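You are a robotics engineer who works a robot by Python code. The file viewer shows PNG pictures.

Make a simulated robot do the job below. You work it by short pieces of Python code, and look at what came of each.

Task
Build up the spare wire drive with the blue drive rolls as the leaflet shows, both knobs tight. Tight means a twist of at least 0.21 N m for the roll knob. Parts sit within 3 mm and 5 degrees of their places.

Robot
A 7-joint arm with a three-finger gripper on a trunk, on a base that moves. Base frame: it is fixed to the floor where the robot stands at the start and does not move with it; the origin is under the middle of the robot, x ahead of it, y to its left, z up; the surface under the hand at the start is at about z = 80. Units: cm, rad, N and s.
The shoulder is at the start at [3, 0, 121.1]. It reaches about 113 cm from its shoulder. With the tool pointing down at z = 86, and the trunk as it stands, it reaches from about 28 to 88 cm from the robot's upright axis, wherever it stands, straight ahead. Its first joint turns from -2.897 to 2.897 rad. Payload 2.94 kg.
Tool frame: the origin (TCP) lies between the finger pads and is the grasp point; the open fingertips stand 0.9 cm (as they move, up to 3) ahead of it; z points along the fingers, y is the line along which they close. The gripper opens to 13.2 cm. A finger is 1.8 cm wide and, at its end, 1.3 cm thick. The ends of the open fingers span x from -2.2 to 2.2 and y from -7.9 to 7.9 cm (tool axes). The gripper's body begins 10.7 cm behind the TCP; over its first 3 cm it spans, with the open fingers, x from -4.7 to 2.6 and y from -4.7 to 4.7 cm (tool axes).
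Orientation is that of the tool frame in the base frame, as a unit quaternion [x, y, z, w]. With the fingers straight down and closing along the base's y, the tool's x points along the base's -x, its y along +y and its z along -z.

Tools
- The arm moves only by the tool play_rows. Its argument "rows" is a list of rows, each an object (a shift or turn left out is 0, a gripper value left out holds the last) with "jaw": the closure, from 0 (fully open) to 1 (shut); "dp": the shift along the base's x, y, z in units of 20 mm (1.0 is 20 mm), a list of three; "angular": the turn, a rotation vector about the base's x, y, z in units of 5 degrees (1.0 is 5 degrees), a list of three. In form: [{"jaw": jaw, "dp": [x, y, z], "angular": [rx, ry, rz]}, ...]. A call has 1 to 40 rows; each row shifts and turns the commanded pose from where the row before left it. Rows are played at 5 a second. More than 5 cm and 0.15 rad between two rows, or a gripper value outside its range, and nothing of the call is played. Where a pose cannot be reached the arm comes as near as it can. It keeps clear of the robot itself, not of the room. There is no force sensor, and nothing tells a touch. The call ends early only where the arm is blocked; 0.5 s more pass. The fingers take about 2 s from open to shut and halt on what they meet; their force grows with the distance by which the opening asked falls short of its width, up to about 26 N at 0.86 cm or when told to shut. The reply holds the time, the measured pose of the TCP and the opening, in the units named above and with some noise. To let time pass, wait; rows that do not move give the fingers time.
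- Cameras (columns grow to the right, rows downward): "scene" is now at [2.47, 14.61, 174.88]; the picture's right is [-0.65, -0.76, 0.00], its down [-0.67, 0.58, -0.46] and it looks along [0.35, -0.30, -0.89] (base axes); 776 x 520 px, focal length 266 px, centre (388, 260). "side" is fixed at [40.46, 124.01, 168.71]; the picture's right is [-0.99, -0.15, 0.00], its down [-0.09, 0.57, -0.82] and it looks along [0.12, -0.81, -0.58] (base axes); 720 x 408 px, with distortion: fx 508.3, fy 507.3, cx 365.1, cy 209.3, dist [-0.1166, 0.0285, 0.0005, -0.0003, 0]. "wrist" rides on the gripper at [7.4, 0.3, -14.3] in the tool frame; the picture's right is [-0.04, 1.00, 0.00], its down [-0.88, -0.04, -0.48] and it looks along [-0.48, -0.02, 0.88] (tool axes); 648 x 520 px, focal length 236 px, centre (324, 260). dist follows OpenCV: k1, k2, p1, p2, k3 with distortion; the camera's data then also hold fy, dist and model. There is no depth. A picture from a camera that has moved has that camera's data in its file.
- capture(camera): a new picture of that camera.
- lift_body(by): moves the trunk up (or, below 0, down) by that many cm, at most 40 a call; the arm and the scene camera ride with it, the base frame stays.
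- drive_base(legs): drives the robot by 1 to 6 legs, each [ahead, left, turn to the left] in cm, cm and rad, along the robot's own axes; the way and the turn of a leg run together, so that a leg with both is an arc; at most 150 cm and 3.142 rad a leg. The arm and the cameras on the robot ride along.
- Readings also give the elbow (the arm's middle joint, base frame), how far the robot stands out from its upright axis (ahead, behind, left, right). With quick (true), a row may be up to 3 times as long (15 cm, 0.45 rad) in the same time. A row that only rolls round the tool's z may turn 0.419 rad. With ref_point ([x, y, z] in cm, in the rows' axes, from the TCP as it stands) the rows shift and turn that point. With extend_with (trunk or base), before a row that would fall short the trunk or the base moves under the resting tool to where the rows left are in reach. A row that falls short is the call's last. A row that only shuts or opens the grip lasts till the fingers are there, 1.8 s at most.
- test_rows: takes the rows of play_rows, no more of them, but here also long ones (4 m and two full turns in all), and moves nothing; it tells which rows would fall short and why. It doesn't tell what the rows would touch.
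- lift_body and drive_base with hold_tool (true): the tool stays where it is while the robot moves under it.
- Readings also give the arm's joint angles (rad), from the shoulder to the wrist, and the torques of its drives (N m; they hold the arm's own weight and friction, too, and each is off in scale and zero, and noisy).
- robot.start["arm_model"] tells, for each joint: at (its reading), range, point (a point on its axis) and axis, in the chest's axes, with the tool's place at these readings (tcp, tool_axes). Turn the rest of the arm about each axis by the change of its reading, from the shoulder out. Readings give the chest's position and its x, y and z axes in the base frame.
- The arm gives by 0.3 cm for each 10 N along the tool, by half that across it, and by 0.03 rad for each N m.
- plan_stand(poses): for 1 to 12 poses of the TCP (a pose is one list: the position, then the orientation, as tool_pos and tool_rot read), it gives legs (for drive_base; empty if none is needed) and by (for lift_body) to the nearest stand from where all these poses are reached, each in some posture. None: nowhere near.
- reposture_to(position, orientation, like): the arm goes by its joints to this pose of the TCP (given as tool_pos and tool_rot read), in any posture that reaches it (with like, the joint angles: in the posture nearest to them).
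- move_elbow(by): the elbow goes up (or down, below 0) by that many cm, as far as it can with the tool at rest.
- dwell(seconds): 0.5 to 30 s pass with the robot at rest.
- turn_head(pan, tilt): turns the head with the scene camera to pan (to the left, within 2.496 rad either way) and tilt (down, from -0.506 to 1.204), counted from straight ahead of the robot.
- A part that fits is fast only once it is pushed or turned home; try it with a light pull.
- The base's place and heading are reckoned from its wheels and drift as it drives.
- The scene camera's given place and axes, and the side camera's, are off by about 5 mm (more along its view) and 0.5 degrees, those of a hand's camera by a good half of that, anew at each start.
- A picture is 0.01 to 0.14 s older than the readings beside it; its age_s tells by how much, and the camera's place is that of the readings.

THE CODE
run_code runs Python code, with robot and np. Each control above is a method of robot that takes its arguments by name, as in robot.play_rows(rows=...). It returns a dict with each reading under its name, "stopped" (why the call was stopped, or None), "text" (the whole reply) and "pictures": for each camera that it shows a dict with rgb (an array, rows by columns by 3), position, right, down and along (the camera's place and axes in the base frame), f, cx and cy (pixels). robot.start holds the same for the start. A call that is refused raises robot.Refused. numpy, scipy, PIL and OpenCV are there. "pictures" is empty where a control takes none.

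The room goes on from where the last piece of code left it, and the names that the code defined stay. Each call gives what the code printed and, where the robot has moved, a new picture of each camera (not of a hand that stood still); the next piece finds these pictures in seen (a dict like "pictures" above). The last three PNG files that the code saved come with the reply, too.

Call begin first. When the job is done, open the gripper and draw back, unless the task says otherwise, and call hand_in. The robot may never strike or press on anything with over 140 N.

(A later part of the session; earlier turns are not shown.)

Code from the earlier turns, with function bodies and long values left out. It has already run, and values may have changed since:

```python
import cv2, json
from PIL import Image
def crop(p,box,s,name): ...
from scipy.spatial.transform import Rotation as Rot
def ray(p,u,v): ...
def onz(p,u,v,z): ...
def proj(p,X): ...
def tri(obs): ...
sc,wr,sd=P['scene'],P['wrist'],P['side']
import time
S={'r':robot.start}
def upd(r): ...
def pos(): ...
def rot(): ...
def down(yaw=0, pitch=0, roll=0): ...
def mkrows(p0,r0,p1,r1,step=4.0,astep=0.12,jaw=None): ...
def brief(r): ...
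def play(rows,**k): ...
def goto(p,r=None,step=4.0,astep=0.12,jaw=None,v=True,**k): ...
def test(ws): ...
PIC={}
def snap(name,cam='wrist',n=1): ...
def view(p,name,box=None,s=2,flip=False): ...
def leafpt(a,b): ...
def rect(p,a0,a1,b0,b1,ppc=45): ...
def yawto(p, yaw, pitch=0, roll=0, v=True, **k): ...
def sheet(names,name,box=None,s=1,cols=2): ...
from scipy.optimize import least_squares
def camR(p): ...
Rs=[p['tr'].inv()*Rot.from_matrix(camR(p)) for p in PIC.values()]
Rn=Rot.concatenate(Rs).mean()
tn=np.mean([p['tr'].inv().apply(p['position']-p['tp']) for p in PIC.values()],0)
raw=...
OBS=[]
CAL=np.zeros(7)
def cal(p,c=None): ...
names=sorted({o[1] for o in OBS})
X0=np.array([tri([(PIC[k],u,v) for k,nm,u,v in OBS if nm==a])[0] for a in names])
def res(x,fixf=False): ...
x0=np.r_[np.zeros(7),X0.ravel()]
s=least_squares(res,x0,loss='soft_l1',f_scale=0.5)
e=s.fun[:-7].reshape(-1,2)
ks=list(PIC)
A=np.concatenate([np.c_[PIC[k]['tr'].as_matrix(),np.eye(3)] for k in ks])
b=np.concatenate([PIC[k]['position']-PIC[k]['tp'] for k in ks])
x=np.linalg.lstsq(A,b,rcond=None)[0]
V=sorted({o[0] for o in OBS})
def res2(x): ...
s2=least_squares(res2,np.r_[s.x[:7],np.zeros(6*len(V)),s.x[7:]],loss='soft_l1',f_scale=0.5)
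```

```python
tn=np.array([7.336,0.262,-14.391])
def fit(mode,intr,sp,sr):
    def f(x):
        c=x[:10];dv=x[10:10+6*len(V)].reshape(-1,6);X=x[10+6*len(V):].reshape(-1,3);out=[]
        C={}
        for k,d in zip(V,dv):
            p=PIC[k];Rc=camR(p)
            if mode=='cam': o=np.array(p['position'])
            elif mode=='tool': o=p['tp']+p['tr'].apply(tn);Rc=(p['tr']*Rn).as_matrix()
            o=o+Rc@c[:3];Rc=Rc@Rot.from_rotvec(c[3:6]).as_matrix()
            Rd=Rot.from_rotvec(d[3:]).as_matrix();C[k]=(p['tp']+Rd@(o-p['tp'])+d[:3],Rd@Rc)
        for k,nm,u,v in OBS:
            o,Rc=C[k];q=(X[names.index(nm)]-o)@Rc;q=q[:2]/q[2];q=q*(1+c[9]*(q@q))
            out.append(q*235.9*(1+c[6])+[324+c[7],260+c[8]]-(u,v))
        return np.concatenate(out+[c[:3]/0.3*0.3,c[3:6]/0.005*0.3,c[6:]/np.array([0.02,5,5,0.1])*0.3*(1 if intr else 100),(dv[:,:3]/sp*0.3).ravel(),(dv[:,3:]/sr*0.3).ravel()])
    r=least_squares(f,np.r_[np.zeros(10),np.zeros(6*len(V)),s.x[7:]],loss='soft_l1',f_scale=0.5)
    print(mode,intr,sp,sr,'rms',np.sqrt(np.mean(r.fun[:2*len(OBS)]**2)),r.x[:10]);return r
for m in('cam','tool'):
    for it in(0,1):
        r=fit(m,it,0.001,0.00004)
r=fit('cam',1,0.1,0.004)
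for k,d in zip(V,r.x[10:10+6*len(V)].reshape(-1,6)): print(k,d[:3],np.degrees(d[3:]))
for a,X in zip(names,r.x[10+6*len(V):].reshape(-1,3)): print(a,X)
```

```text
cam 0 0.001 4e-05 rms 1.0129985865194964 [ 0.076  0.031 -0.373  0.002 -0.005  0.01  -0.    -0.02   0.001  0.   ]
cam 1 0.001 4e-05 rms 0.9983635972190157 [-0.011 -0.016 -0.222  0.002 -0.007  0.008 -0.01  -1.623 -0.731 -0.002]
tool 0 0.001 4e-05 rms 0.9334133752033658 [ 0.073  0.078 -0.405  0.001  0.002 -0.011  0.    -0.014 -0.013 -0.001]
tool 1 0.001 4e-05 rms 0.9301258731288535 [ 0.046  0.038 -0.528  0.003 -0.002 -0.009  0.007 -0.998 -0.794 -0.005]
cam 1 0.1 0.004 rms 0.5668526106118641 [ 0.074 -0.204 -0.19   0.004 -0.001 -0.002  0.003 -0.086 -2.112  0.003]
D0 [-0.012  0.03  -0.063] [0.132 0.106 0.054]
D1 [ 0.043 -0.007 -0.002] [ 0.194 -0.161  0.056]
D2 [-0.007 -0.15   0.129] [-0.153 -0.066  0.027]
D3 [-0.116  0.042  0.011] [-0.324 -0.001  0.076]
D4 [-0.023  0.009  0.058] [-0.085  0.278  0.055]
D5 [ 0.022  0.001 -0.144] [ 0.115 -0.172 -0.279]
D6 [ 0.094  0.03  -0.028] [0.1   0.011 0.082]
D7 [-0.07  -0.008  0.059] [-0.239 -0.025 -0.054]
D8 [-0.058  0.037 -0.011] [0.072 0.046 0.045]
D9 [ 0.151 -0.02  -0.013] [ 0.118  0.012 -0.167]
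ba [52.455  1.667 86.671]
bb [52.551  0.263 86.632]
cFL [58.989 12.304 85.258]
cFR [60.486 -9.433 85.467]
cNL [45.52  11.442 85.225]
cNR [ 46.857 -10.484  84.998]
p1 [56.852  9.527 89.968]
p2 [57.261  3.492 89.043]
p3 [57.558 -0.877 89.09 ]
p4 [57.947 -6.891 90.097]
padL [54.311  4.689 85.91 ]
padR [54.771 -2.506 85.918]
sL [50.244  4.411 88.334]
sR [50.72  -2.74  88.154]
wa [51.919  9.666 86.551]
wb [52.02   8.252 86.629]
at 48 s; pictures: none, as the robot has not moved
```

```python
r=fit('cam',0,0.3,0.01)
e=r.fun[:2*len(OBS)].reshape(-1,2)
for o,ee in zip(OBS,e):
    if np.linalg.norm(ee)>0.8: print(o[:2],ee)
for k,d in zip(V,r.x[10:10+6*len(V)].reshape(-1,6)): print(k,d[:3],np.degrees(d[3:]))
for a,X in zip(names,r.x[10+6*len(V):].reshape(-1,3)): print(a,X)
```

```text
cam 0 0.3 0.01 rms 0.5661257736056692 [ 0.062 -0.105 -0.059 -0.001 -0.001 -0.001  0.    -0.001 -0.011 -0.001]
('D2', 'sR') [ 0.077 -1.558]
('D2', 'sL') [-1.194 -0.383]
('D2', 'ba') [0.533 0.795]
('D3', 'p3') [ 0.076 -1.012]
('D3', 'sL') [0.475 1.147]
('D3', 'cNL') [ 1.055 -1.842]
('D4', 'p4') [0.867 0.315]
('D4', 'p2') [-0.137 -0.999]
('D4', 'sL') [-0.988 -0.263]
('D4', 'cNL') [-1.101 -0.18 ]
('D4', 'wa') [0.034 0.818]
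('D4', 'wb') [0.37  1.598]
('D4', 'bb') [ 0.44 -0.78]
('D5', 'sR') [-1.425  0.071]
('D5', 'cNR') [-1.792 -0.091]
('D5', 'cNL') [-0.907  0.568]
('D6', 'p3') [0.686 0.778]
('D6', 'p1') [-0.54  -1.203]
('D6', 'sR') [-0.427  0.919]
('D6', 'sL') [0.32 0.79]
('D6', 'cNR') [ 0.008 -1.466]
('D6', 'cFL') [-0.251  0.834]
('D7', 'sL') [-1.914 -0.43 ]
('D7', 'cNR') [1.438 0.314]
('D7', 'cFR') [-1.13   0.024]
('D8', 'p2') [ 0.485 -0.679]
('D8', 'sL') [-1.031  4.343]
('D8', 'cNR') [-2.319 -0.081]
('D9', 'p2') [-1.126  0.055]
('D9', 'sR') [0.995 0.722]
('D9', 'cNR') [-1.24   0.586]
('D9', 'cNL') [1.089 0.054]
('D9', 'cFL') [-1.016  0.123]
('D1', 'sR') [0.856 0.237]
D0 [ 0.005  0.021 -0.136] [0.155 0.192 0.082]
D1 [-0.012 -0.016  0.01 ] [ 0.263 -0.326  0.079]
D2 [-0.02  -0.131  0.158] [-0.22  -0.307  0.083]
D3 [-0.138  0.079  0.014] [-0.551 -0.164  0.042]
D4 [-0.     0.002  0.064] [-0.042  0.433  0.088]
D5 [ 0.006 -0.002 -0.172] [ 0.234 -0.161 -0.29 ]
D6 [ 0.134  0.024 -0.052] [0.197 0.229 0.168]
D7 [-0.098  0.038  0.118] [-0.432 -0.171 -0.074]
D8 [-0.063  0.032  0.013] [0.051 0.017 0.013]
D9 [ 0.198 -0.05  -0.021] [ 0.272  0.25  -0.247]
ba [52.474  1.651 86.822]
bb [52.569  0.263 86.792]
cFL [58.95  12.191 85.403]
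cFR [60.383 -9.319 85.713]
cNL [45.606 11.358 85.358]
cNR [ 46.936 -10.365  85.198]
p1 [56.828  9.421 90.108]
p2 [57.227  3.454 89.192]
p3 [57.516 -0.871 89.251]
p4 [57.89  -6.803 90.285]
padL [54.312  4.642 86.06 ]
padR [54.762 -2.478 86.092]
sL [50.293  4.366 88.476]
sR [50.759 -2.704 88.318]
wa [51.945  9.578 86.69 ]
wb [52.046  8.174 86.768]
at 48 s; pictures: none, as the robot has not moved
```

```python
from PIL import ImageDraw
for k in V: 
    Rc=camR(PIC[k]);print(k,np.abs(Rc.T@Rc-np.eye(3)).max(),PIC[k]['f'],PIC[k]['cx'],PIC[k]['cy'],PIC[k]['age_s'])
def tile(p,uv,r=14,s=8,marks=()):
    u,v=int(round(uv[0])),int(round(uv[1]))
    im=Image.fromarray(p['rgb']).crop((u-r,v-r,u+r,v+r)).resize((2*r*s,2*r*s),Image.BICUBIC);d=ImageDraw.Draw(im)
    for (a,b),col in marks:
        x,y=(a-u+r)*s,(b-v+r)*s;d.line([x-5,y,x+5,y],fill=col);d.line([x,y-5,x,y+5],fill=col)
    return im
def grid(ims,name,cols=6):
    w,h=ims[0].size; sh=Image.new('RGB',(w*cols,h*((len(ims)+cols-1)//cols)))
    for i,im in enumerate(ims): sh.paste(im,(w*(i%cols),h*(i//cols)))
    sh.save(name)
T=[]
for o,ee in zip(OBS,e):
    if o[1] in('cNR','cNL','sL'):
        t=tile(PIC[o[0]],o[2:],marks=[(o[2:],'red'),(np.array(o[2:])+ee,'lime')]);ImageDraw.Draw(t).text((3,3),o[0]+o[1],fill='yellow');T.append((o[1],t))
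grid([t for _,t in sorted(T,key=lambda a:a[0])],'a.png',7)
```

```text
D0 0.00010826999999991038 235.9 324.0 260.0 0.035
D1 0.0001476899999999226 235.9 324.0 260.0 0.055
D2 0.00017648999999999625 235.9 324.0 260.0 0.055
D3 0.00012532999999992356 235.9 324.0 260.0 0.047
D4 0.00011309000000001464 235.9 324.0 260.0 0.032
D5 0.00018892999999999772 235.9 324.0 260.0 0.029
D6 0.0001027300000000391 235.9 324.0 260.0 0.034
D7 0.00014652999999986704 235.9 324.0 260.0 0.042
D8 8.836000000002112e-05 235.9 324.0 260.0 0.034
D9 0.00010636999999999494 235.9 324.0 260.0 0.024
at 48 s; pictures: a.png
```

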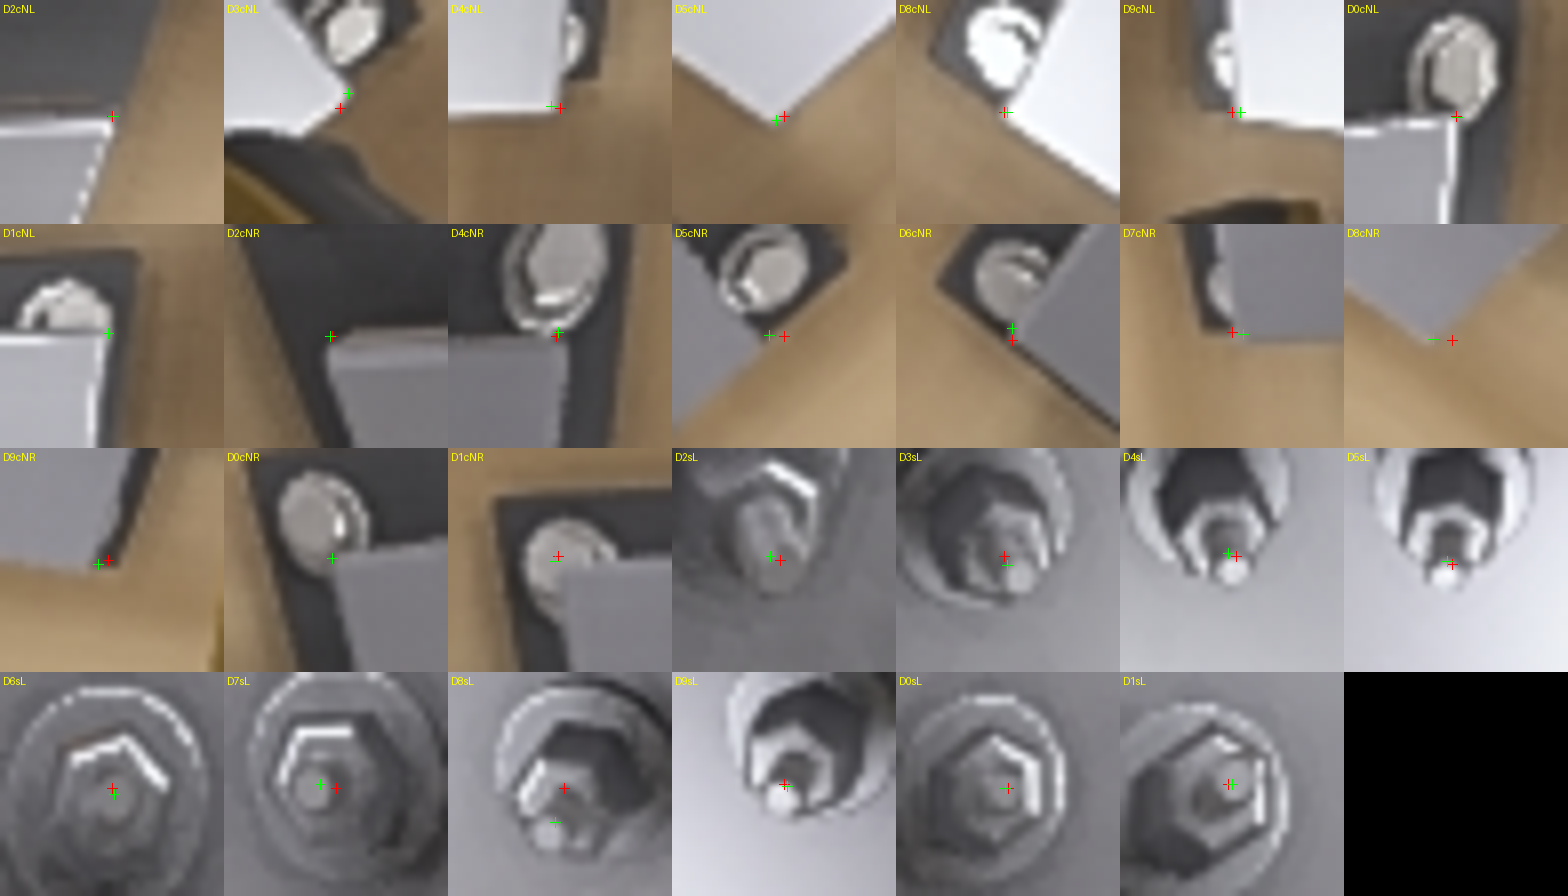

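```python
from scipy.ndimage import map_coordinates, gaussian_filter
for nm,k,u,v in [('bNL','D1',520-237/3.6,340-902/3.6),('bNR','D1',520-1105/3.6,340-858/3.6),('bFR','D1',520-1021/3.6,340-337/3.6)]:
    print(nm,onz(PIC[k],u,v,80.5))
print(tri([(PIC['D1'],520-237/3.6,340-902/3.6),(PIC['D8'],124+130/2,60+(838-600)/2),(PIC['D3'],124+(1452-800)/2,60+293/2)]))
print(tri([(PIC['D1'],520-1021/3.6,340-337/3.6),(PIC['D9'],124+(1442-800)/2,60+(738-600)/2),(PIC['D3'],124+(959-800)/2,60+181/2)]))
def ortho(p,c,z,half,ppc,yaw=0):
    # top view: up = +x (turned by yaw), left = +y
    hx,hy=half if hasattr(half,'__len__') else (half,half)
    W,H=int(2*hy*ppc),int(2*hx*ppc);Rz=Rot.from_euler('z',yaw,degrees=True)
    cs=np.array([c[0],c[1],z])+Rz.apply([[hx,hy,0],[hx,-hy,0],[-hx,-hy,0],[-hx,hy,0]])
    src=(proj(p,cs)-0.5).astype(np.float32)
    M=cv2.getPerspectiveTransform(src,np.float32([[0,0],[W,0],[W,H],[0,H]])-0.5)
    return Image.fromarray(cv2.warpPerspective(p['rgb'],M,(W,H),flags=cv2.INTER_CUBIC))
grid([ortho(PIC[k],(53,1),85.3,(10,15),17,3.7) for k in V[:9]],'a.png',3)
```

```text
bNL [43.254 13.673 80.5  ]
bNR [ 45.075 -13.05   80.5  ]
bFR [ 61.835 -11.935  80.5  ]
(array([43.797, 13.38 , 81.596]), [0.272, 0.119, 0.167])
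(array([ 61.309, -11.134,  82.315]), [0.095, 0.171, 0.082])
at 48 s; pictures: a.png
```

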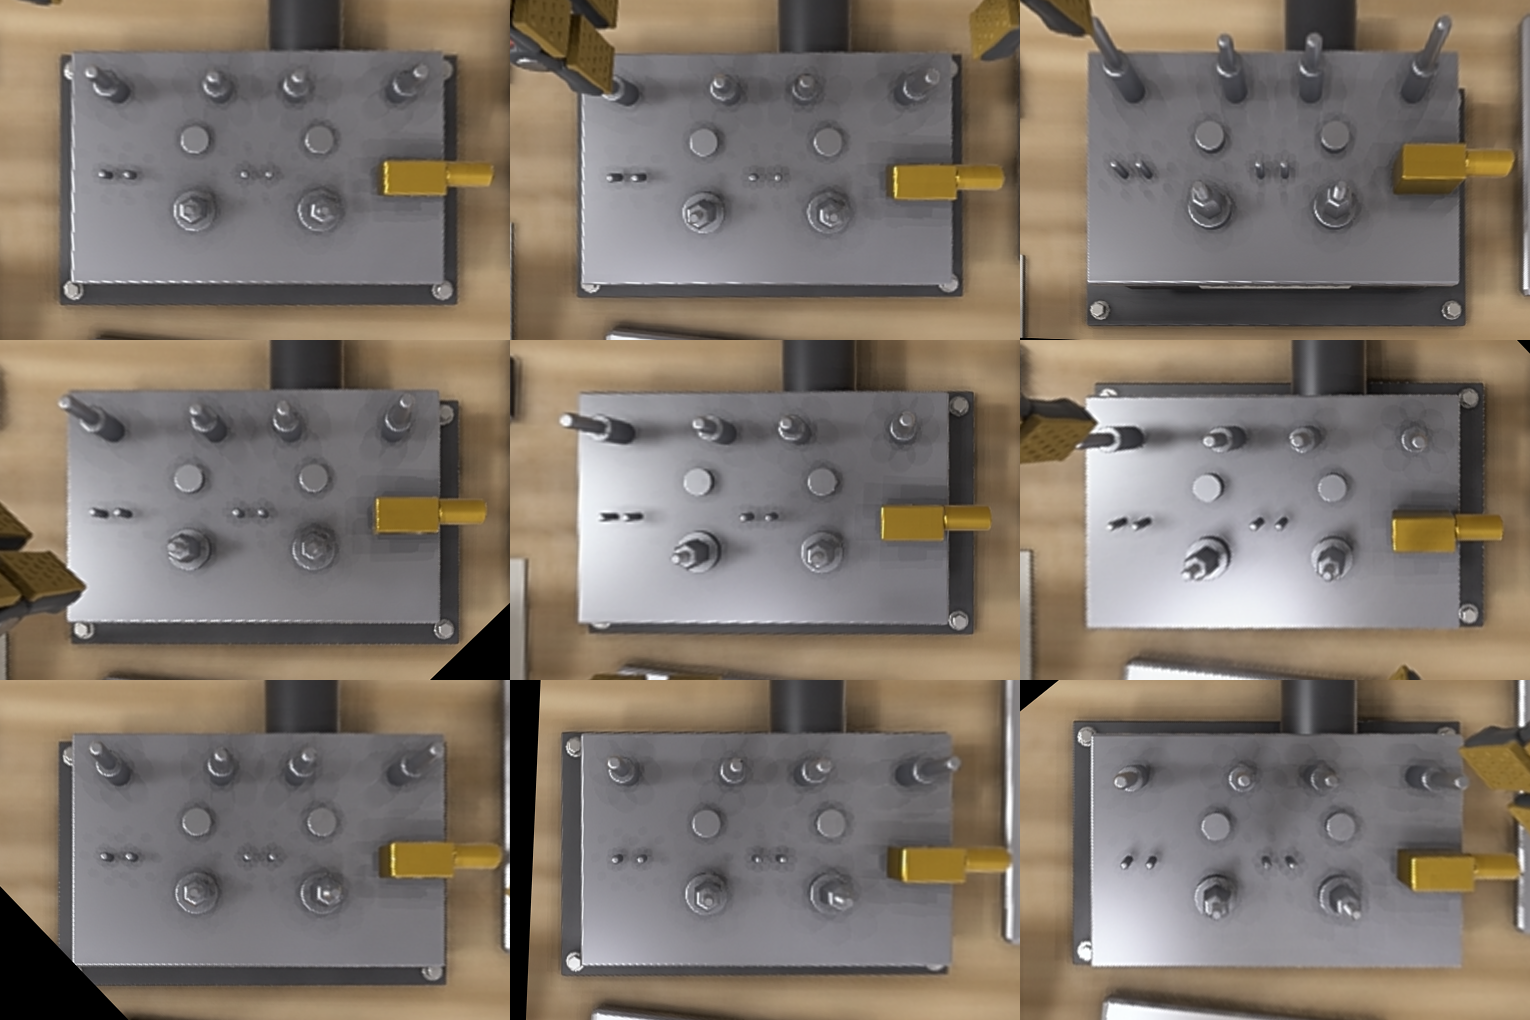

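```python
open('vis.py','w').write('')
def camof(p,c=None,d=None):
    c=CAL if c is None else c
    Rc=camR(p);o=np.array(p['position'])+Rc@c[:3];Rc=Rc@Rot.from_rotvec(c[3:6]).as_matrix()
    if d is not None:
        Rd=Rot.from_rotvec(d[3:]).as_matrix();o=p['tp']+Rd@(o-p['tp'])+d[:3];Rc=Rd@Rc
    return o,Rc,235.9*(1+c[6])
def pj(C,X):
    q=(np.atleast_2d(X)-C[0])@C[1];return q[:,:2]/q[:,2:]*C[2]+[324,260]
def asp(p,C):
    q=dict(p);q['position']=C[0];q['right'],q['down'],q['along']=C[1].T;q['f']=C[2];return q
# drive model, own frame: x away from the robot, y to the left, z absolute
G=dict(x0=53.0,y0=0.95,yaw=3.7,zp=85.3,pl=6.75,pw=10.9,pt=0.5,bx0=-8.4,bx1=8.4,by0=-13.0,by1=13.0,zb=81.4,bt=0.5,
 padx=1.55,padyL=3.65,padyR=-3.6,padr=0.8,padz=85.85,colx=-2.6,colr=1.2,colz=85.85)
def toW(g,X):
    a=np.radians(g['yaw']);c,s_=np.cos(a),np.sin(a);X=np.atleast_2d(X)
    return np.c_[g['x0']+c*X[:,0]-s_*X[:,1],g['y0']+s_*X[:,0]+c*X[:,1],X[:,2]]
def toD(g,X):
    a=np.radians(g['yaw']);c,s_=np.cos(a),np.sin(a);X=np.atleast_2d(X)-[g['x0'],g['y0'],0]
    return np.c_[c*X[:,0]+s_*X[:,1],-s_*X[:,0]+c*X[:,1],X[:,2]]
def boxsil(x0,x1,y0,y1,zt,zb,o,step=0.5,m=0.4,nn=None):
    Ps=[];Ts=[]
    for i,(a,b,vis) in enumerate([((x0,y0),(x0,y1),o[0]<x0),((x0,y1),(x1,y1),o[1]>y1),((x1,y1),(x1,y0),o[0]>x1),((x1,y0),(x0,y0),o[1]<y0)]):
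        a=np.array(a);b=np.array(b);n=nn[i%2];t=np.linspace(0.03,0.97,n)[:,None]
        Ps.append(np.c_[a+(b-a)*t,np.full(n,zb if vis else zt)]);Ts.append(np.tile(np.r_[(b-a)/np.linalg.norm(b-a),0],(n,1)))
    return np.concatenate(Ps),np.concatenate(Ts)
def circ(x,y,z,r,n=20):
    t=np.linspace(0,2*np.pi,n,endpoint=False)
    return np.c_[x+r*np.cos(t),y+r*np.sin(t),np.full(n,z)],np.c_[np.sin(t),-np.cos(t),np.zeros(n)]
def model(g,oW):
    o=toD(g,oW)[0];L=[]
    L.append(boxsil(-g['pl'],g['pl'],-g['pw'],g['pw'],g['zp'],g['zp']-g['pt'],o,nn=(44,28)))
    L.append(boxsil(g['bx0'],g['bx1'],g['by0'],g['by1'],g['zb'],g['zb']-g['bt'],o,nn=(44,28)))
    for y in(g['padyL'],g['padyR']): L.append(circ(g['padx'],y,g['padz'],g['padr']))
    for y in(g['padyL'],g['padyR']): L.append(circ(g['colx'],y,g['colz'],g['colr']))
    Pn=np.concatenate([l[0] for l in L]);T=np.concatenate([l[1] for l in L]);ids=np.concatenate([np.full(len(l[0]),i) for i,l in enumerate(L)])
    return Pn,T,ids
def hidden(g,Pn,ids,oW):
    o=toD(g,oW)[0];t=(g['zp']-Pn[:,2])/(o[2]-Pn[:,2]);Q=Pn+(o-Pn)*t[:,None]
    h=(ids==1)&(np.abs(Q[:,0])<g['pl']+0.35)&(np.abs(Q[:,1])<g['pw']+0.35)
    return h
def findedge(img,uv,nrm,rng=3.0,chan=None):
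    t=np.arange(-rng-1,rng+1.01,0.25);tg=np.c_[-nrm[:,1],nrm[:,0]]
    prof=0
    for k in(-1,0,1):
        Q=uv[:,None,:]+nrm[:,None,:]*t[None,:,None]+k*tg[:,None,:]-0.5
        prof=prof+np.stack([map_coordinates(img[...,c],[Q[...,1],Q[...,0]],order=1,mode='nearest') for c in range(img.shape[2])],-1)/3
    gr=np.linalg.norm(prof[:,8:]-prof[:,:-8],axis=-1)/2 if chan is None else chan*(prof[:,8:,0]-prof[:,:-8,0])/2
    tt=t[4:-4];gw=gr*np.exp(-0.5*(tt/(rng*1.0))**2);i=gw.argmax(1);off=np.zeros(len(uv));mx=gr[np.arange(len(uv)),i]
    for j in range(len(uv)):
        a=max(0,i[j]-4);b=min(len(tt),i[j]+5);w=np.clip(gr[j,a:b]-0.6*mx[j],0,None);off[j]=(w@tt[a:b])/(w.sum()+1e-9)
    ok=(i>0)&(i<len(tt)-1)
    return off,mx*ok
def gripmask(p):
    m=np.zeros((520,648),np.uint8)
    if 'mask' in p: return p['mask']
    cv2.fillPoly(m,[np.array([[0,520],[100,400],[100,315],[180,255],[235,238],[242,275],[205,380],[425,375],[405,280],[412,212],[450,212],[570,280],[540,400],[648,520]])],1)
    return m
def measure(p,C,g,rng):
    Pn,T,ids=model(g,C[0]);uv=pj(C,toW(g,Pn));uv2=pj(C,toW(g,Pn+0.01*T));tg=uv2-uv;tg/=np.linalg.norm(tg,axis=1)[:,None];nr=np.c_[tg[:,1],-tg[:,0]]
    ok=(uv[:,0]>5)&(uv[:,0]<643)&(uv[:,1]>5)&(uv[:,1]<515)&~hidden(g,Pn,ids,C[0])
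    m=gripmask(p);ok&=m[np.clip(uv[:,1].astype(int),0,519),np.clip(uv[:,0].astype(int),0,647)]==0
    off,mx=findedge(p['rgb'].astype(np.float32),uv,nr,rng);ok&=mx>6
    return np.where(ok)[0],(uv+nr*off[:,None])[ok],nr[ok],C[0]
def edgeres(C,g,M):
    Pn,T,ids=model(g,M[3]);return ((pj(C,toW(g,Pn[M[0]]))-M[1])*M[2]).sum(1)
keys=list(G);c=np.zeros(7);DV={k:np.zeros(6) for k in V}
for k,d in zip(V,s2.x[7:7+6*len(V)].reshape(-1,6)): DV[k]=d.copy()
c=s2.x[:7].copy();c[6]=0
g=dict(G);g.update(bx0=-8.5,bx1=8.6,by0=-12.6,by1=13.0)
print(toD(g,[[43.797,13.38,81.6],[61.309,-11.134,82.3]]))
def overlay(p,C,g,M=None,s=3,box=None):
    Pn,T,ids=model(g,C[0]);uv=pj(C,toW(g,Pn))
    if box is None: box=(int(max(0,uv[:,0].min()-10)),int(max(0,uv[:,1].min()-10)));box=box+(box[0]+300,box[1]+260)
    im=Image.fromarray(p['rgb']).crop(box);im=im.resize((int(im.width*s),int(im.height*s)),Image.BICUBIC);d=ImageDraw.Draw(im)
    for u,v in (uv-box[:2])*s: d.ellipse([u-1,v-1,u+1,v+1],fill='lime')
    if M is not None:
        for u,v in (M[1]-box[:2])*s: d.ellipse([u-1,v-1,u+1,v+1],fill='red')
    return im
grid([overlay(PIC[k],camof(PIC[k],c,DV[k]),g,s=2.5) for k in('D0','D2','D5','D9')],'a.png',2)
```

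```text
[[ -8.382  12.998  81.6  ]
 [  7.512 -12.595  82.3  ]]
at 48 s; pictures: a.png
```

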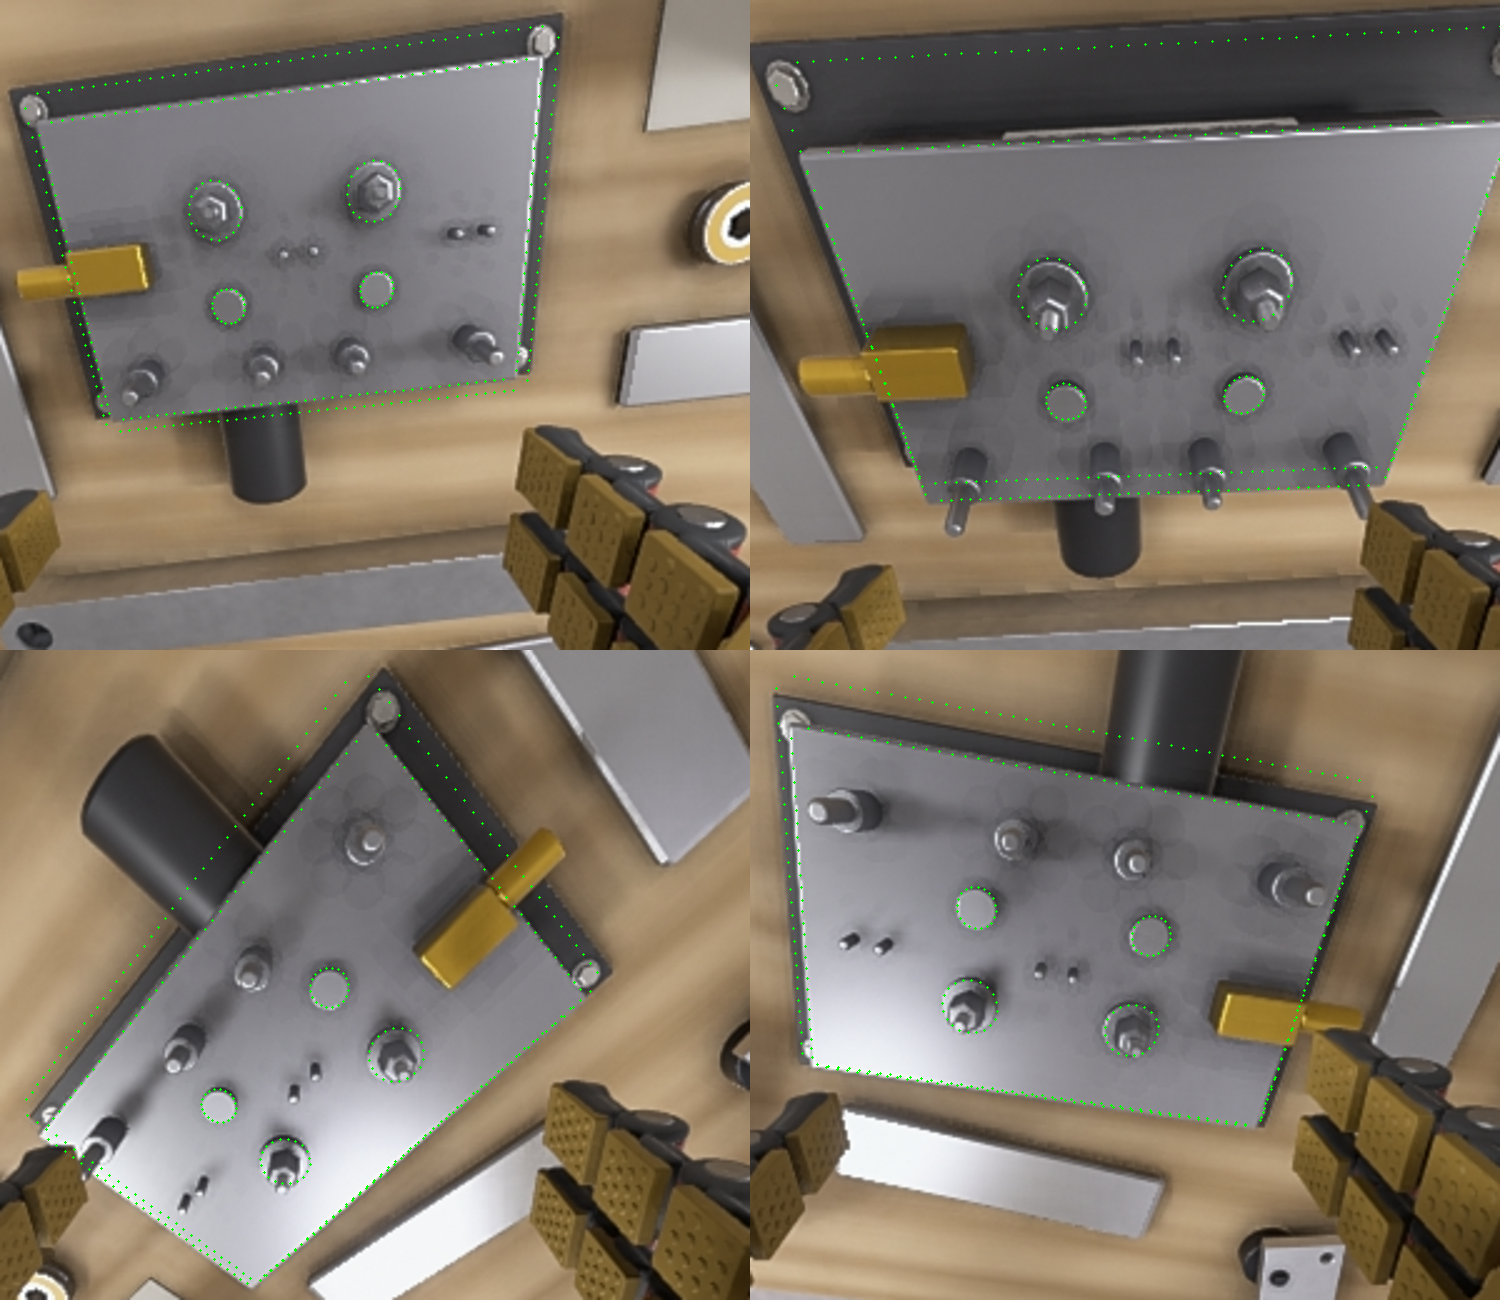

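```python
g.update(bx0=-8.9,bx1=7.8,by0=-13.0,by1=13.2,zb=81.2,bt=0.4,pt=0.3)
def BA(V,g,c,DV,rngs,sp=0.12,sr=0.003):
    for rng in rngs:
        Ms={k:measure(PIC[k],camof(PIC[k],c,DV[k]),g,rng) for k in V}
        def f(x):
            cc=x[:7];gg=dict(zip(keys,x[7:7+len(keys)]));dv=x[7+len(keys):].reshape(-1,6)
            return np.concatenate([edgeres(camof(PIC[k],cc,d),gg,Ms[k]) for k,d in zip(V,dv)]+[cc[:3]/0.25*0.5,cc[3:6]/0.005*0.5,[cc[6]/0.001*0.5],(dv[:,:3]/sp*0.5).ravel(),(dv[:,3:]/sr*0.5).ravel(),[(gg['pt']-0.4)/0.2,(gg['bt']-0.4)/0.2]])
        r=least_squares(f,np.r_[c,[g[k] for k in keys],np.concatenate([DV[k] for k in V])],loss='cauchy',f_scale=0.5,max_nfev=12,x_scale='jac')
        c=r.x[:7];g=dict(zip(keys,r.x[7:7+len(keys)]))
        for k,d in zip(V,r.x[7+len(keys):].reshape(-1,6)): DV[k]=d
        print(rng,'med',np.median(np.abs(r.fun)))
    return g,c,Ms
t0=time.time()
g,c,Ms=BA(V,g,c,DV,[5,3,2,1.5])
print(time.time()-t0,c,{k:round(v,3) for k,v in g.items()})
for k in V: print(k,DV[k][:3],np.degrees(DV[k][3:]))
grid([overlay(PIC[k],camof(PIC[k],c,DV[k]),g,Ms[k],s=2.5) for k in('D0','D2','D5','D9')],'a.png',2)
```

```text
5 med 0.2083336930360205
3 med 0.18487917172803972
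2 med 0.17537310057635153
1.5 med 0.1698102256494922
23.99666476249695 [ 0.028 -0.269 -0.12  -0.004  0.001  0.    -0.   ] {'x0': np.float64(52.998), 'y0': np.float64(0.995), 'yaw': np.float64(3.668), 'zp': np.float64(85.131), 'pl': np.float64(6.878), 'pw': np.float64(11.006), 'pt': np.float64(-0.262), 'bx0': np.float64(-9.03), 'bx1': np.float64(7.986), 'by0': np.float64(-13.088), 'by1': np.float64(13.528), 'zb': np.float64(80.389), 'bt': np.float64(0.361), 'padx': np.float64(1.5), 'padyL': np.float64(3.64), 'padyR': np.float64(-3.561), 'padr': np.float64(0.797), 'padz': np.float64(85.852), 'colx': np.float64(-2.59), 'colr': np.float64(1.187), 'colz': np.float64(85.856)}
D0 [-0.013  0.028 -0.05 ] [0.115 0.034 0.02 ]
D1 [0.077 0.009 0.054] [ 0.07  -0.079 -0.131]
D2 [ 0.012 -0.163  0.036] [-0.02   0.123  0.014]
D3 [-0.062 -0.012 -0.09 ] [-0.032  0.061  0.022]
D4 [-0.067 -0.018  0.079] [ 0.116 -0.039 -0.065]
D5 [ 0.079  0.031 -0.129] [-0.012  0.277 -0.019]
D6 [ 0.062  0.069 -0.025] [-0.087  0.013  0.063]
D7 [-0.086 -0.01   0.053] [-0.104 -0.052 -0.064]
D8 [-0.122  0.019 -0.036] [0.098 0.025 0.122]
D9 [ 0.12  -0.043  0.045] [ 0.151 -0.012  0.007]
at 48 s; pictures: a.png
```

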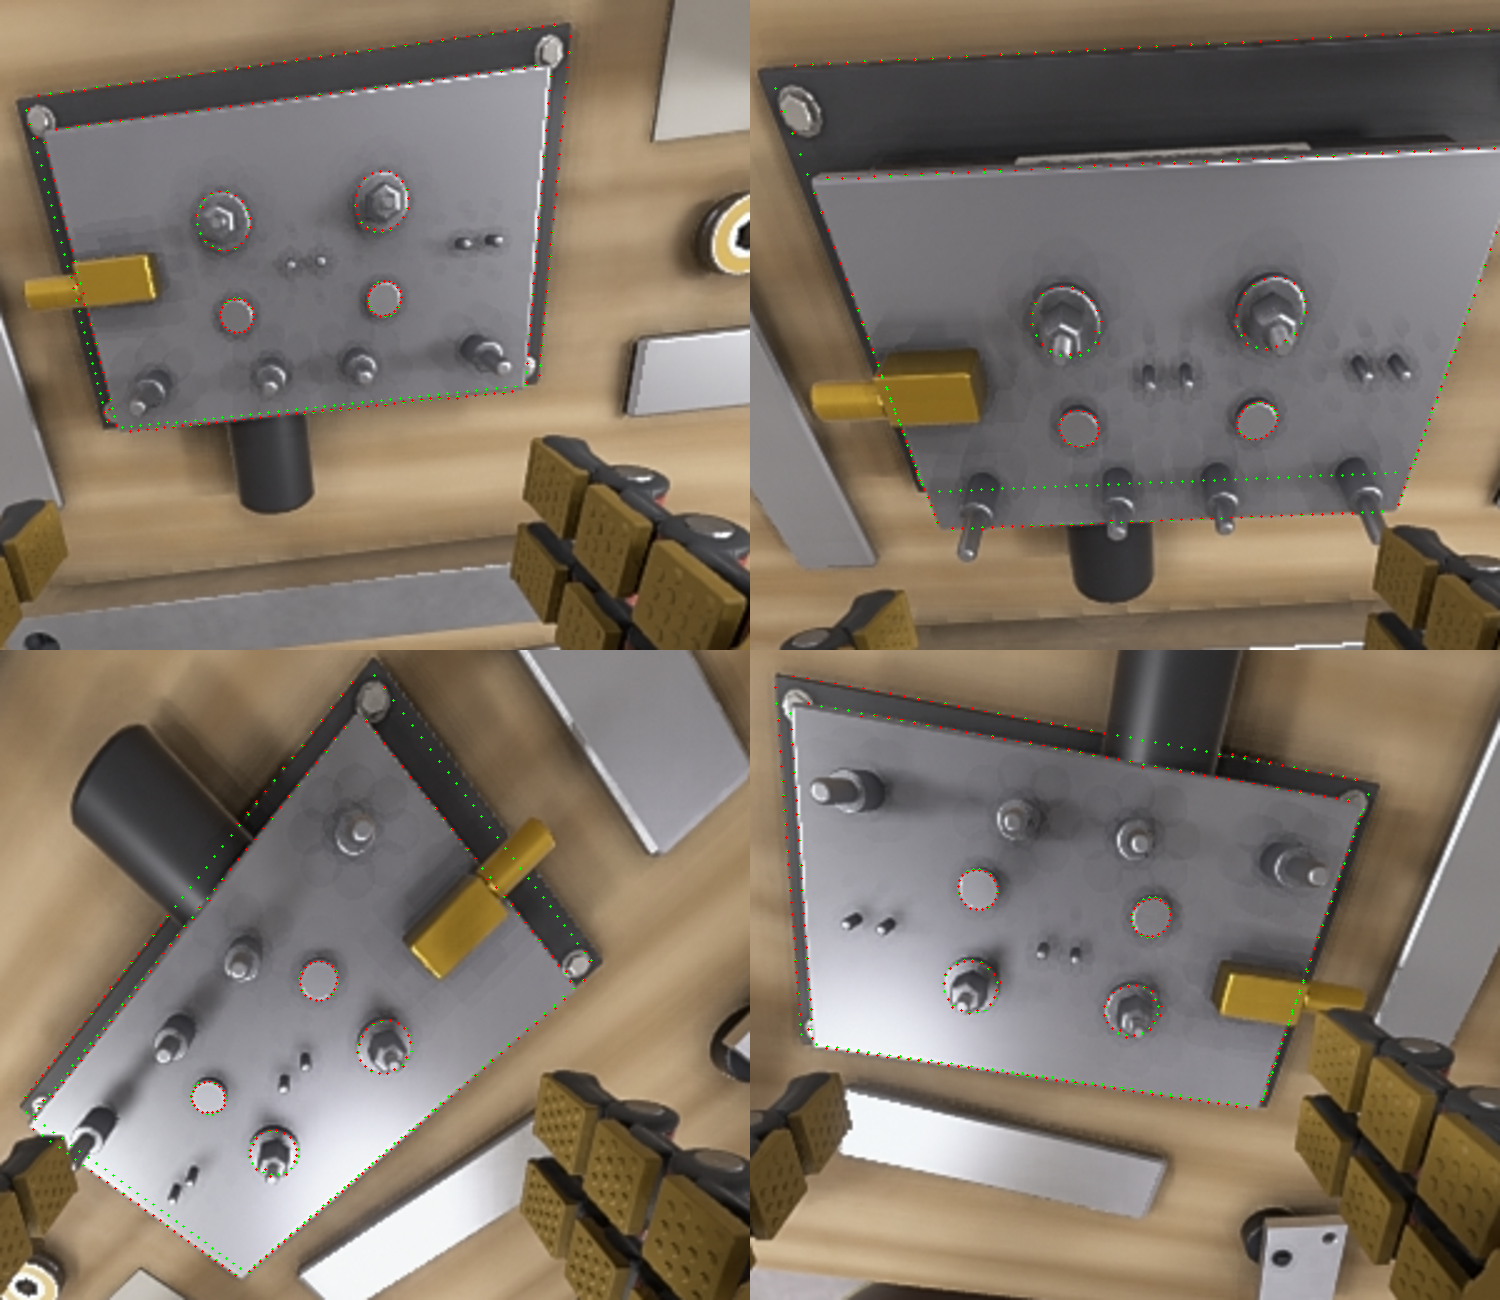

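```python
g.update(by0=-13.5,pt=0.2,zp=85.3)
g,c,Ms=BA(V,g,c,DV,[2,1.5,1.5])
print(c,{k:round(float(v),3) for k,v in g.items()})
CAL=c.copy()
CC={k:camof(PIC[k],c,DV[k]) for k in V}
for k in V: print(k,DV[k][:3],np.degrees(DV[k][3:]))
F={}
for a in names:
    X,e_=tri([(asp(PIC[k],CC[k]),u,v) for k,nm,u,v in OBS if nm==a]);F[a]=toD(g,X)[0];print(a,F[a],np.max(e_))
def drawc(p,C,curves,cen,r=20,s=7,label=None):
    uv0=pj(C,cen)[0];u,v=int(round(uv0[0])),int(round(uv0[1]))
    im=Image.fromarray(p['rgb']).crop((u-r,v-r,u+r,v+r)).resize((2*r*s,2*r*s),Image.BICUBIC);d=ImageDraw.Draw(im)
    for cv,col in curves:
        for x,y in (pj(C,cv)-[u-r,v-r])*s: d.ellipse([x-1,y-1,x+1,y+1],fill=col)
    if label: d.text((3,3),label,fill='yellow')
    return im
def dc(x,y,z,r,n=16): return toW(g,circ(x,y,z,r,n)[0])
T=[]
for k in ('D1','D2','D4','D7','D9'):
    T.append(drawc(PIC[k],CC[k],[(dc(-0.55,y,z,0.2,8),'lime') for y in(0.7,-0.7) for z in(85.35,86.55)],toW(g,[-.55,0,86]),label=k))
for k in ('D1','D2','D4','D7','D9'):
    T.append(drawc(PIC[k],CC[k],[(dc(-0.55,y,z,0.2,8),'lime') for y in(8.8,7.4) for z in(85.35,86.55)],toW(g,[-.55,8.1,86]),label=k))
for k in ('D1','D2','D4','D7','D9'):
    T.append(drawc(PIC[k],CC[k],[(dc(4.5,-8.2,z,r_,12),'lime') for z,r_ in((85.35,.6),(87.75,.6),(90.1,.3))],toW(g,[4.5,-8.2,87.7]),label=k))
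for k in ('D1','D2','D4','D7','D9'):
    T.append(drawc(PIC[k],CC[k],[(dc(4.5,2.2,z,r_,12),'lime') for z,r_ in((85.35,.6),(87.75,.6),(89.1,.3))],toW(g,[4.5,2.2,87.7]),label=k))
grid(T,'a.png',5)
```

```text
2 med 0.17252300008649302
1.5 med 0.16656548091776896
1.5 med 0.16660575295254157
[ 0.026 -0.272 -0.112 -0.004  0.001  0.001 -0.   ] {'x0': 53.009, 'y0': 0.991, 'yaw': 3.656, 'zp': 85.134, 'pl': 6.876, 'pw': 11.003, 'pt': -0.267, 'bx0': -9.021, 'bx1': 7.984, 'by0': -13.493, 'by1': 13.52, 'zb': 80.403, 'bt': 0.368, 'padx': 1.498, 'padyL': 3.639, 'padyR': -3.559, 'padr': 0.797, 'padz': 85.856, 'colx': -2.591, 'colr': 1.187, 'colz': 85.86}
D0 [-0.017  0.029 -0.047] [0.093 0.014 0.016]
D1 [ 0.077 -0.002  0.053] [ 0.1   -0.094 -0.135]
D2 [ 0.015 -0.173  0.03 ] [0.007 0.097 0.017]
D3 [-0.061 -0.    -0.083] [-0.128  0.036 -0.005]
D4 [-0.063 -0.021  0.081] [ 0.088 -0.075 -0.069]
D5 [ 0.071  0.025 -0.128] [-0.007  0.174  0.002]
D6 [ 0.062  0.067 -0.027] [-0.077 -0.007  0.063]
D7 [-0.082 -0.008  0.054] [-0.101 -0.078 -0.06 ]
D8 [-0.109  0.018 -0.037] [0.109 0.022 0.122]
D9 [ 0.132 -0.036  0.051] [ 0.119 -0.029  0.015]
ba [-0.522  0.73  86.423] 0.067
bb [-0.516 -0.683 86.405] 0.086
cFL [ 6.698 10.908 85.157] 0.111
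cFR [  6.832 -10.961  85.114] 0.141
cNL [-6.786 10.917 85.172] 0.221
cNR [ -6.912 -11.137  84.792] 0.3
p1 [ 4.393  8.292 89.816] 0.066
p2 [ 4.417  2.244 88.815] 0.099
p3 [ 4.429 -2.162 88.831] 0.123
p4 [ 4.43  -8.237 89.818] 0.086
padL [ 1.538  3.639 85.663] 0.07
padR [ 1.528 -3.611 85.642] 0.065
sL [-2.534  3.665 87.955] 0.339
sR [-2.549 -3.574 87.939] 0.154
wa [-0.531  8.771 86.352] 0.099
wb [-0.522  7.358 86.379] 0.19
at 48 s; pictures: a.png
```

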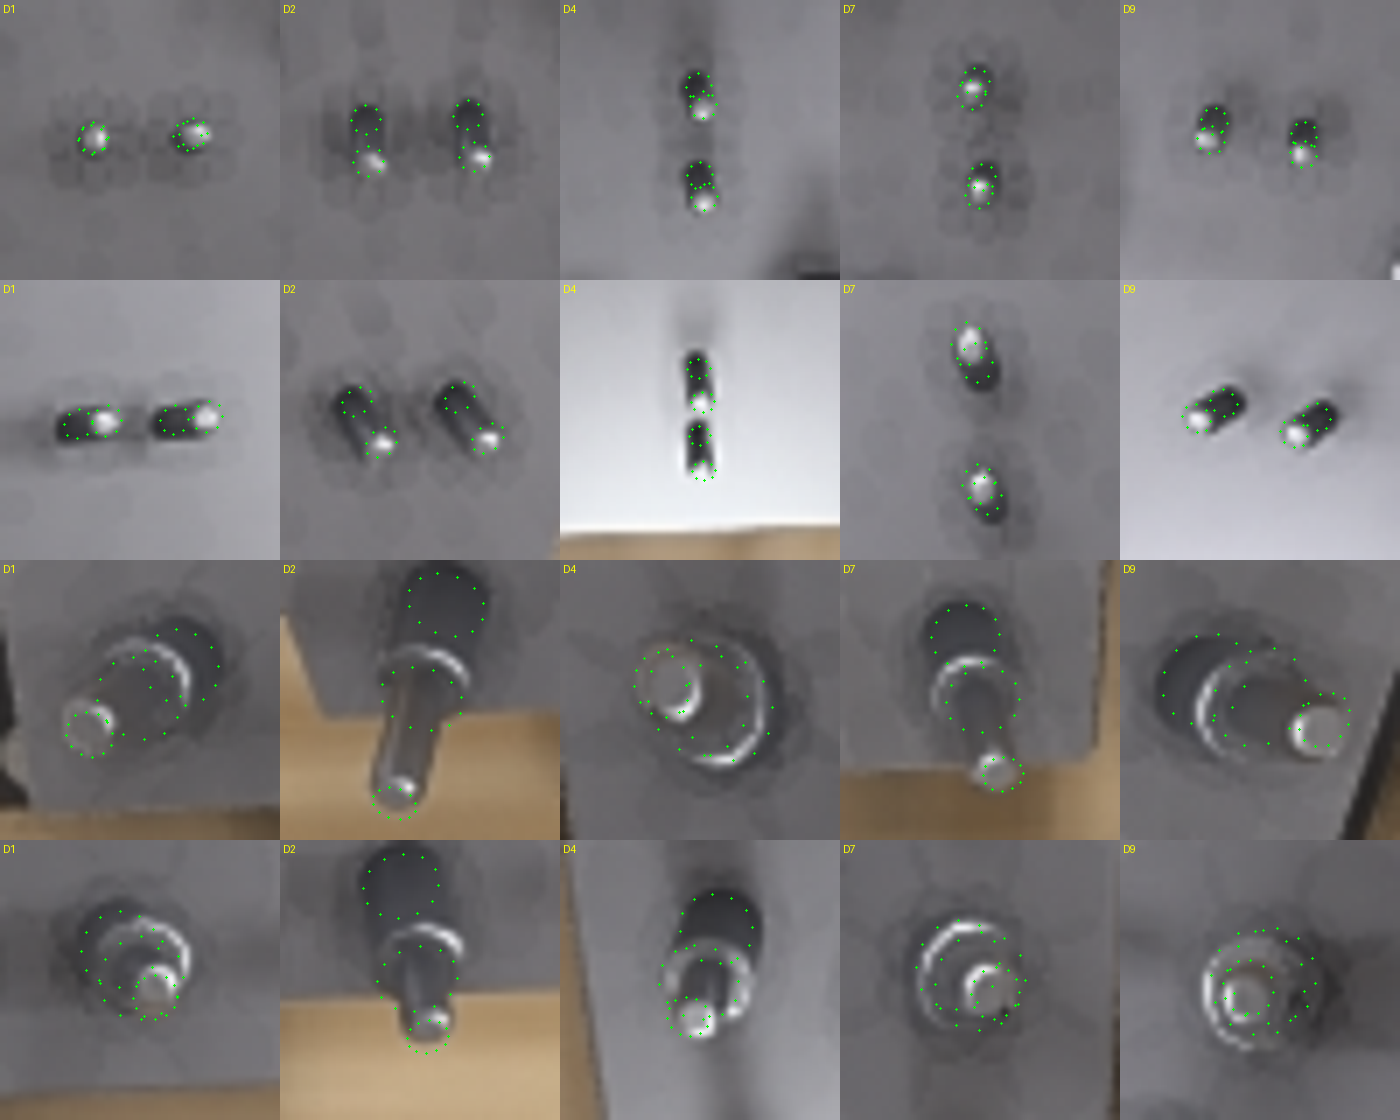

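```python
def hexp(x,y,z,R,a0,n=4):
    a=np.radians(a0+60*np.arange(7));Vx=np.c_[x+R*np.cos(a),y+R*np.sin(a),np.full(7,z)]
    return np.concatenate([Vx[i]+(Vx[i+1]-Vx[i])*np.linspace(0,1,n,endpoint=False)[:,None] for i in range(6)])
T=[]
for y in (3.64,-3.56):
  for k in ('D1','D2','D4','D7','D9'):
    T.append(drawc(PIC[k],CC[k],[(dc(-2.57,y,z,r_,12),'lime') for z,r_ in((85.75,1.2),(88.3,.3))]+[(toW(g,hexp(-2.57,y,87.1,0.75,0)),'red')],toW(g,[-2.57,y,87]),label=k))
for k in ('D1','D2','D4','D7','D9'):
    T.append(drawc(PIC[k],CC[k],[(dc(4.42,-8.22,z,r_,12),'lime') for z,r_ in((85.05,.62),(87.45,.62),(89.85,.3))],toW(g,[4.5,-8.2,87.7]),label=k))
for k in ('D1','D2','D4','D7','D9'):
    T.append(drawc(PIC[k],CC[k],[(dc(4.42,2.24,z,r_,12),'lime') for z,r_ in((85.05,.62),(87.45,.62),(88.85,.3))],toW(g,[4.5,2.2,87.7]),label=k))
grid(T,'a.png',5)
T=[]
for y in (3.64,-3.56):
  for k in ('D0','D1','D3','D6','D7'):
    T.append(ortho(asp(PIC[k],CC[k]),toW(g,[-2.57,y,0])[0],87.1,1.5,100,g['yaw']))
grid(T,'b.png',5)
```

```text
at 48 s; pictures: a.png, b.png
```

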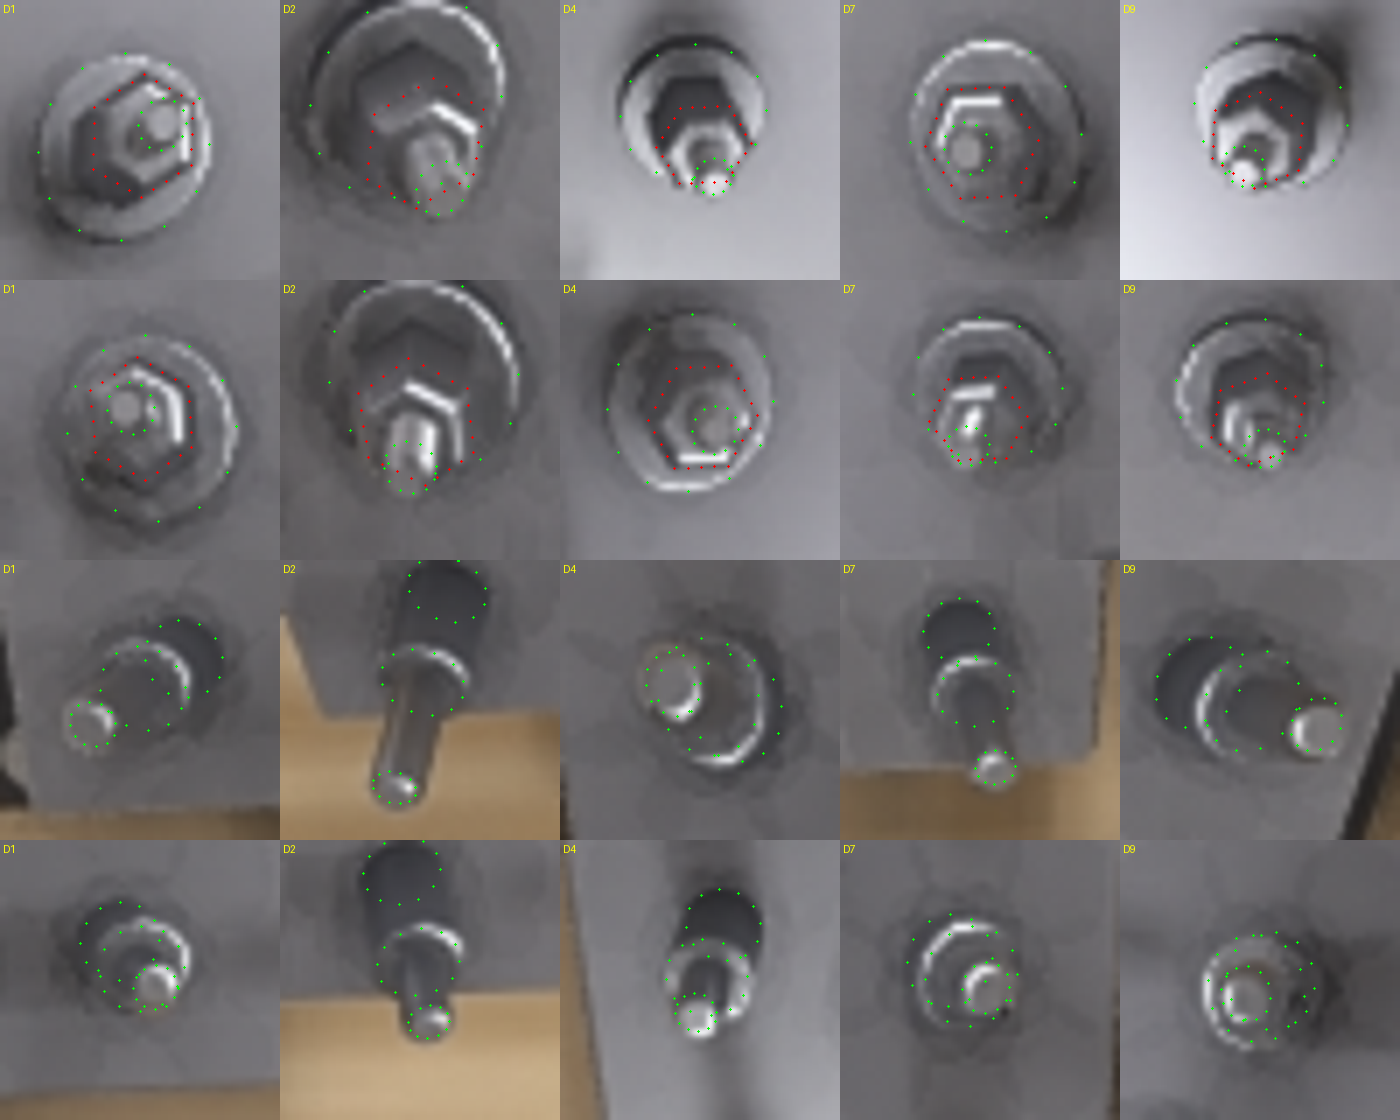

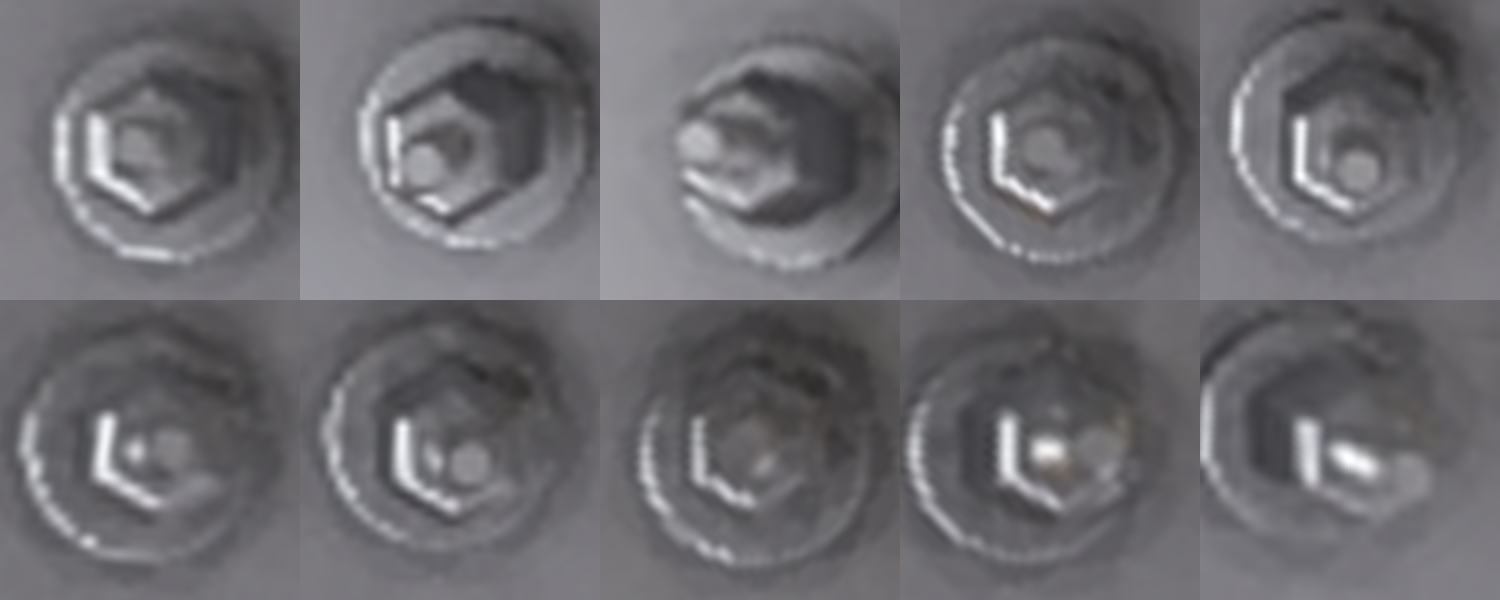

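```python
def az(obs):
    A=[];b=[]
    for p,u,v in obs:
        o,d=ray(p,u,v);nn=np.array([-d[1],d[0]]);nn/=np.linalg.norm(nn);A.append(nn);b.append(nn@o[:2])
    x=np.linalg.lstsq(np.array(A),np.array(b),rcond=None)[0];return x,np.array(A)@x-b
print('corner',az([(sd,290,140),(sd,277,10),(sc,357,160),(sc,341,10),(wr,281,330),(wr,270,378)]))
print('frame far edge',az([(sd,434,130),(sd,443,10),(sc,487,10),(sc,458,145),(wr,20,275),(wr,240,172)]))
print(toD(g,[[28.35,-40.3,80],[92.4,-36.25,80]]))
yawto((52,-10,104),0)
yawto((50,-27,98),0); upd(robot.dwell(seconds=0.5)); p=snap('G0',n=3)
view(p,'a.png',(180,0,500,320),4,True)
```

```text
corner (array([ 95.666, -44.569]), array([ 0.13 , -0.424, -0.095,  0.942, -0.41 , -0.234]))
frame far edge (array([ 41.134, -45.114]), array([ 0.269,  0.134, -0.461,  1.17 , -0.52 , -0.555]))
[[-27.242 -39.635  80.   ]
 [ 36.936 -39.677  80.   ]]
t 53.9 pos [52.08, -9.88, 104.07] rpy [0.   0.11 0.11] open 13.21 q [0.202, 0.005, 0.696, 1.66, 0.0, 0.778, -0.206] tq [-1.12, -20.56, -21.85, -10.83, 0.02, 0.01, 0.14] 
t 55.9 pos [50.1, -27.14, 97.84] rpy [0.11 0.11 0.  ] open 13.21 q [0.524, 0.173, 0.716, 1.545, 0.0, 0.707, -0.525] tq [-1.14, -24.34, -22.6, -10.14, -0.01, -0.02, 0.15]
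at 56 s; pictures: scene, wrist, side, a.png
```

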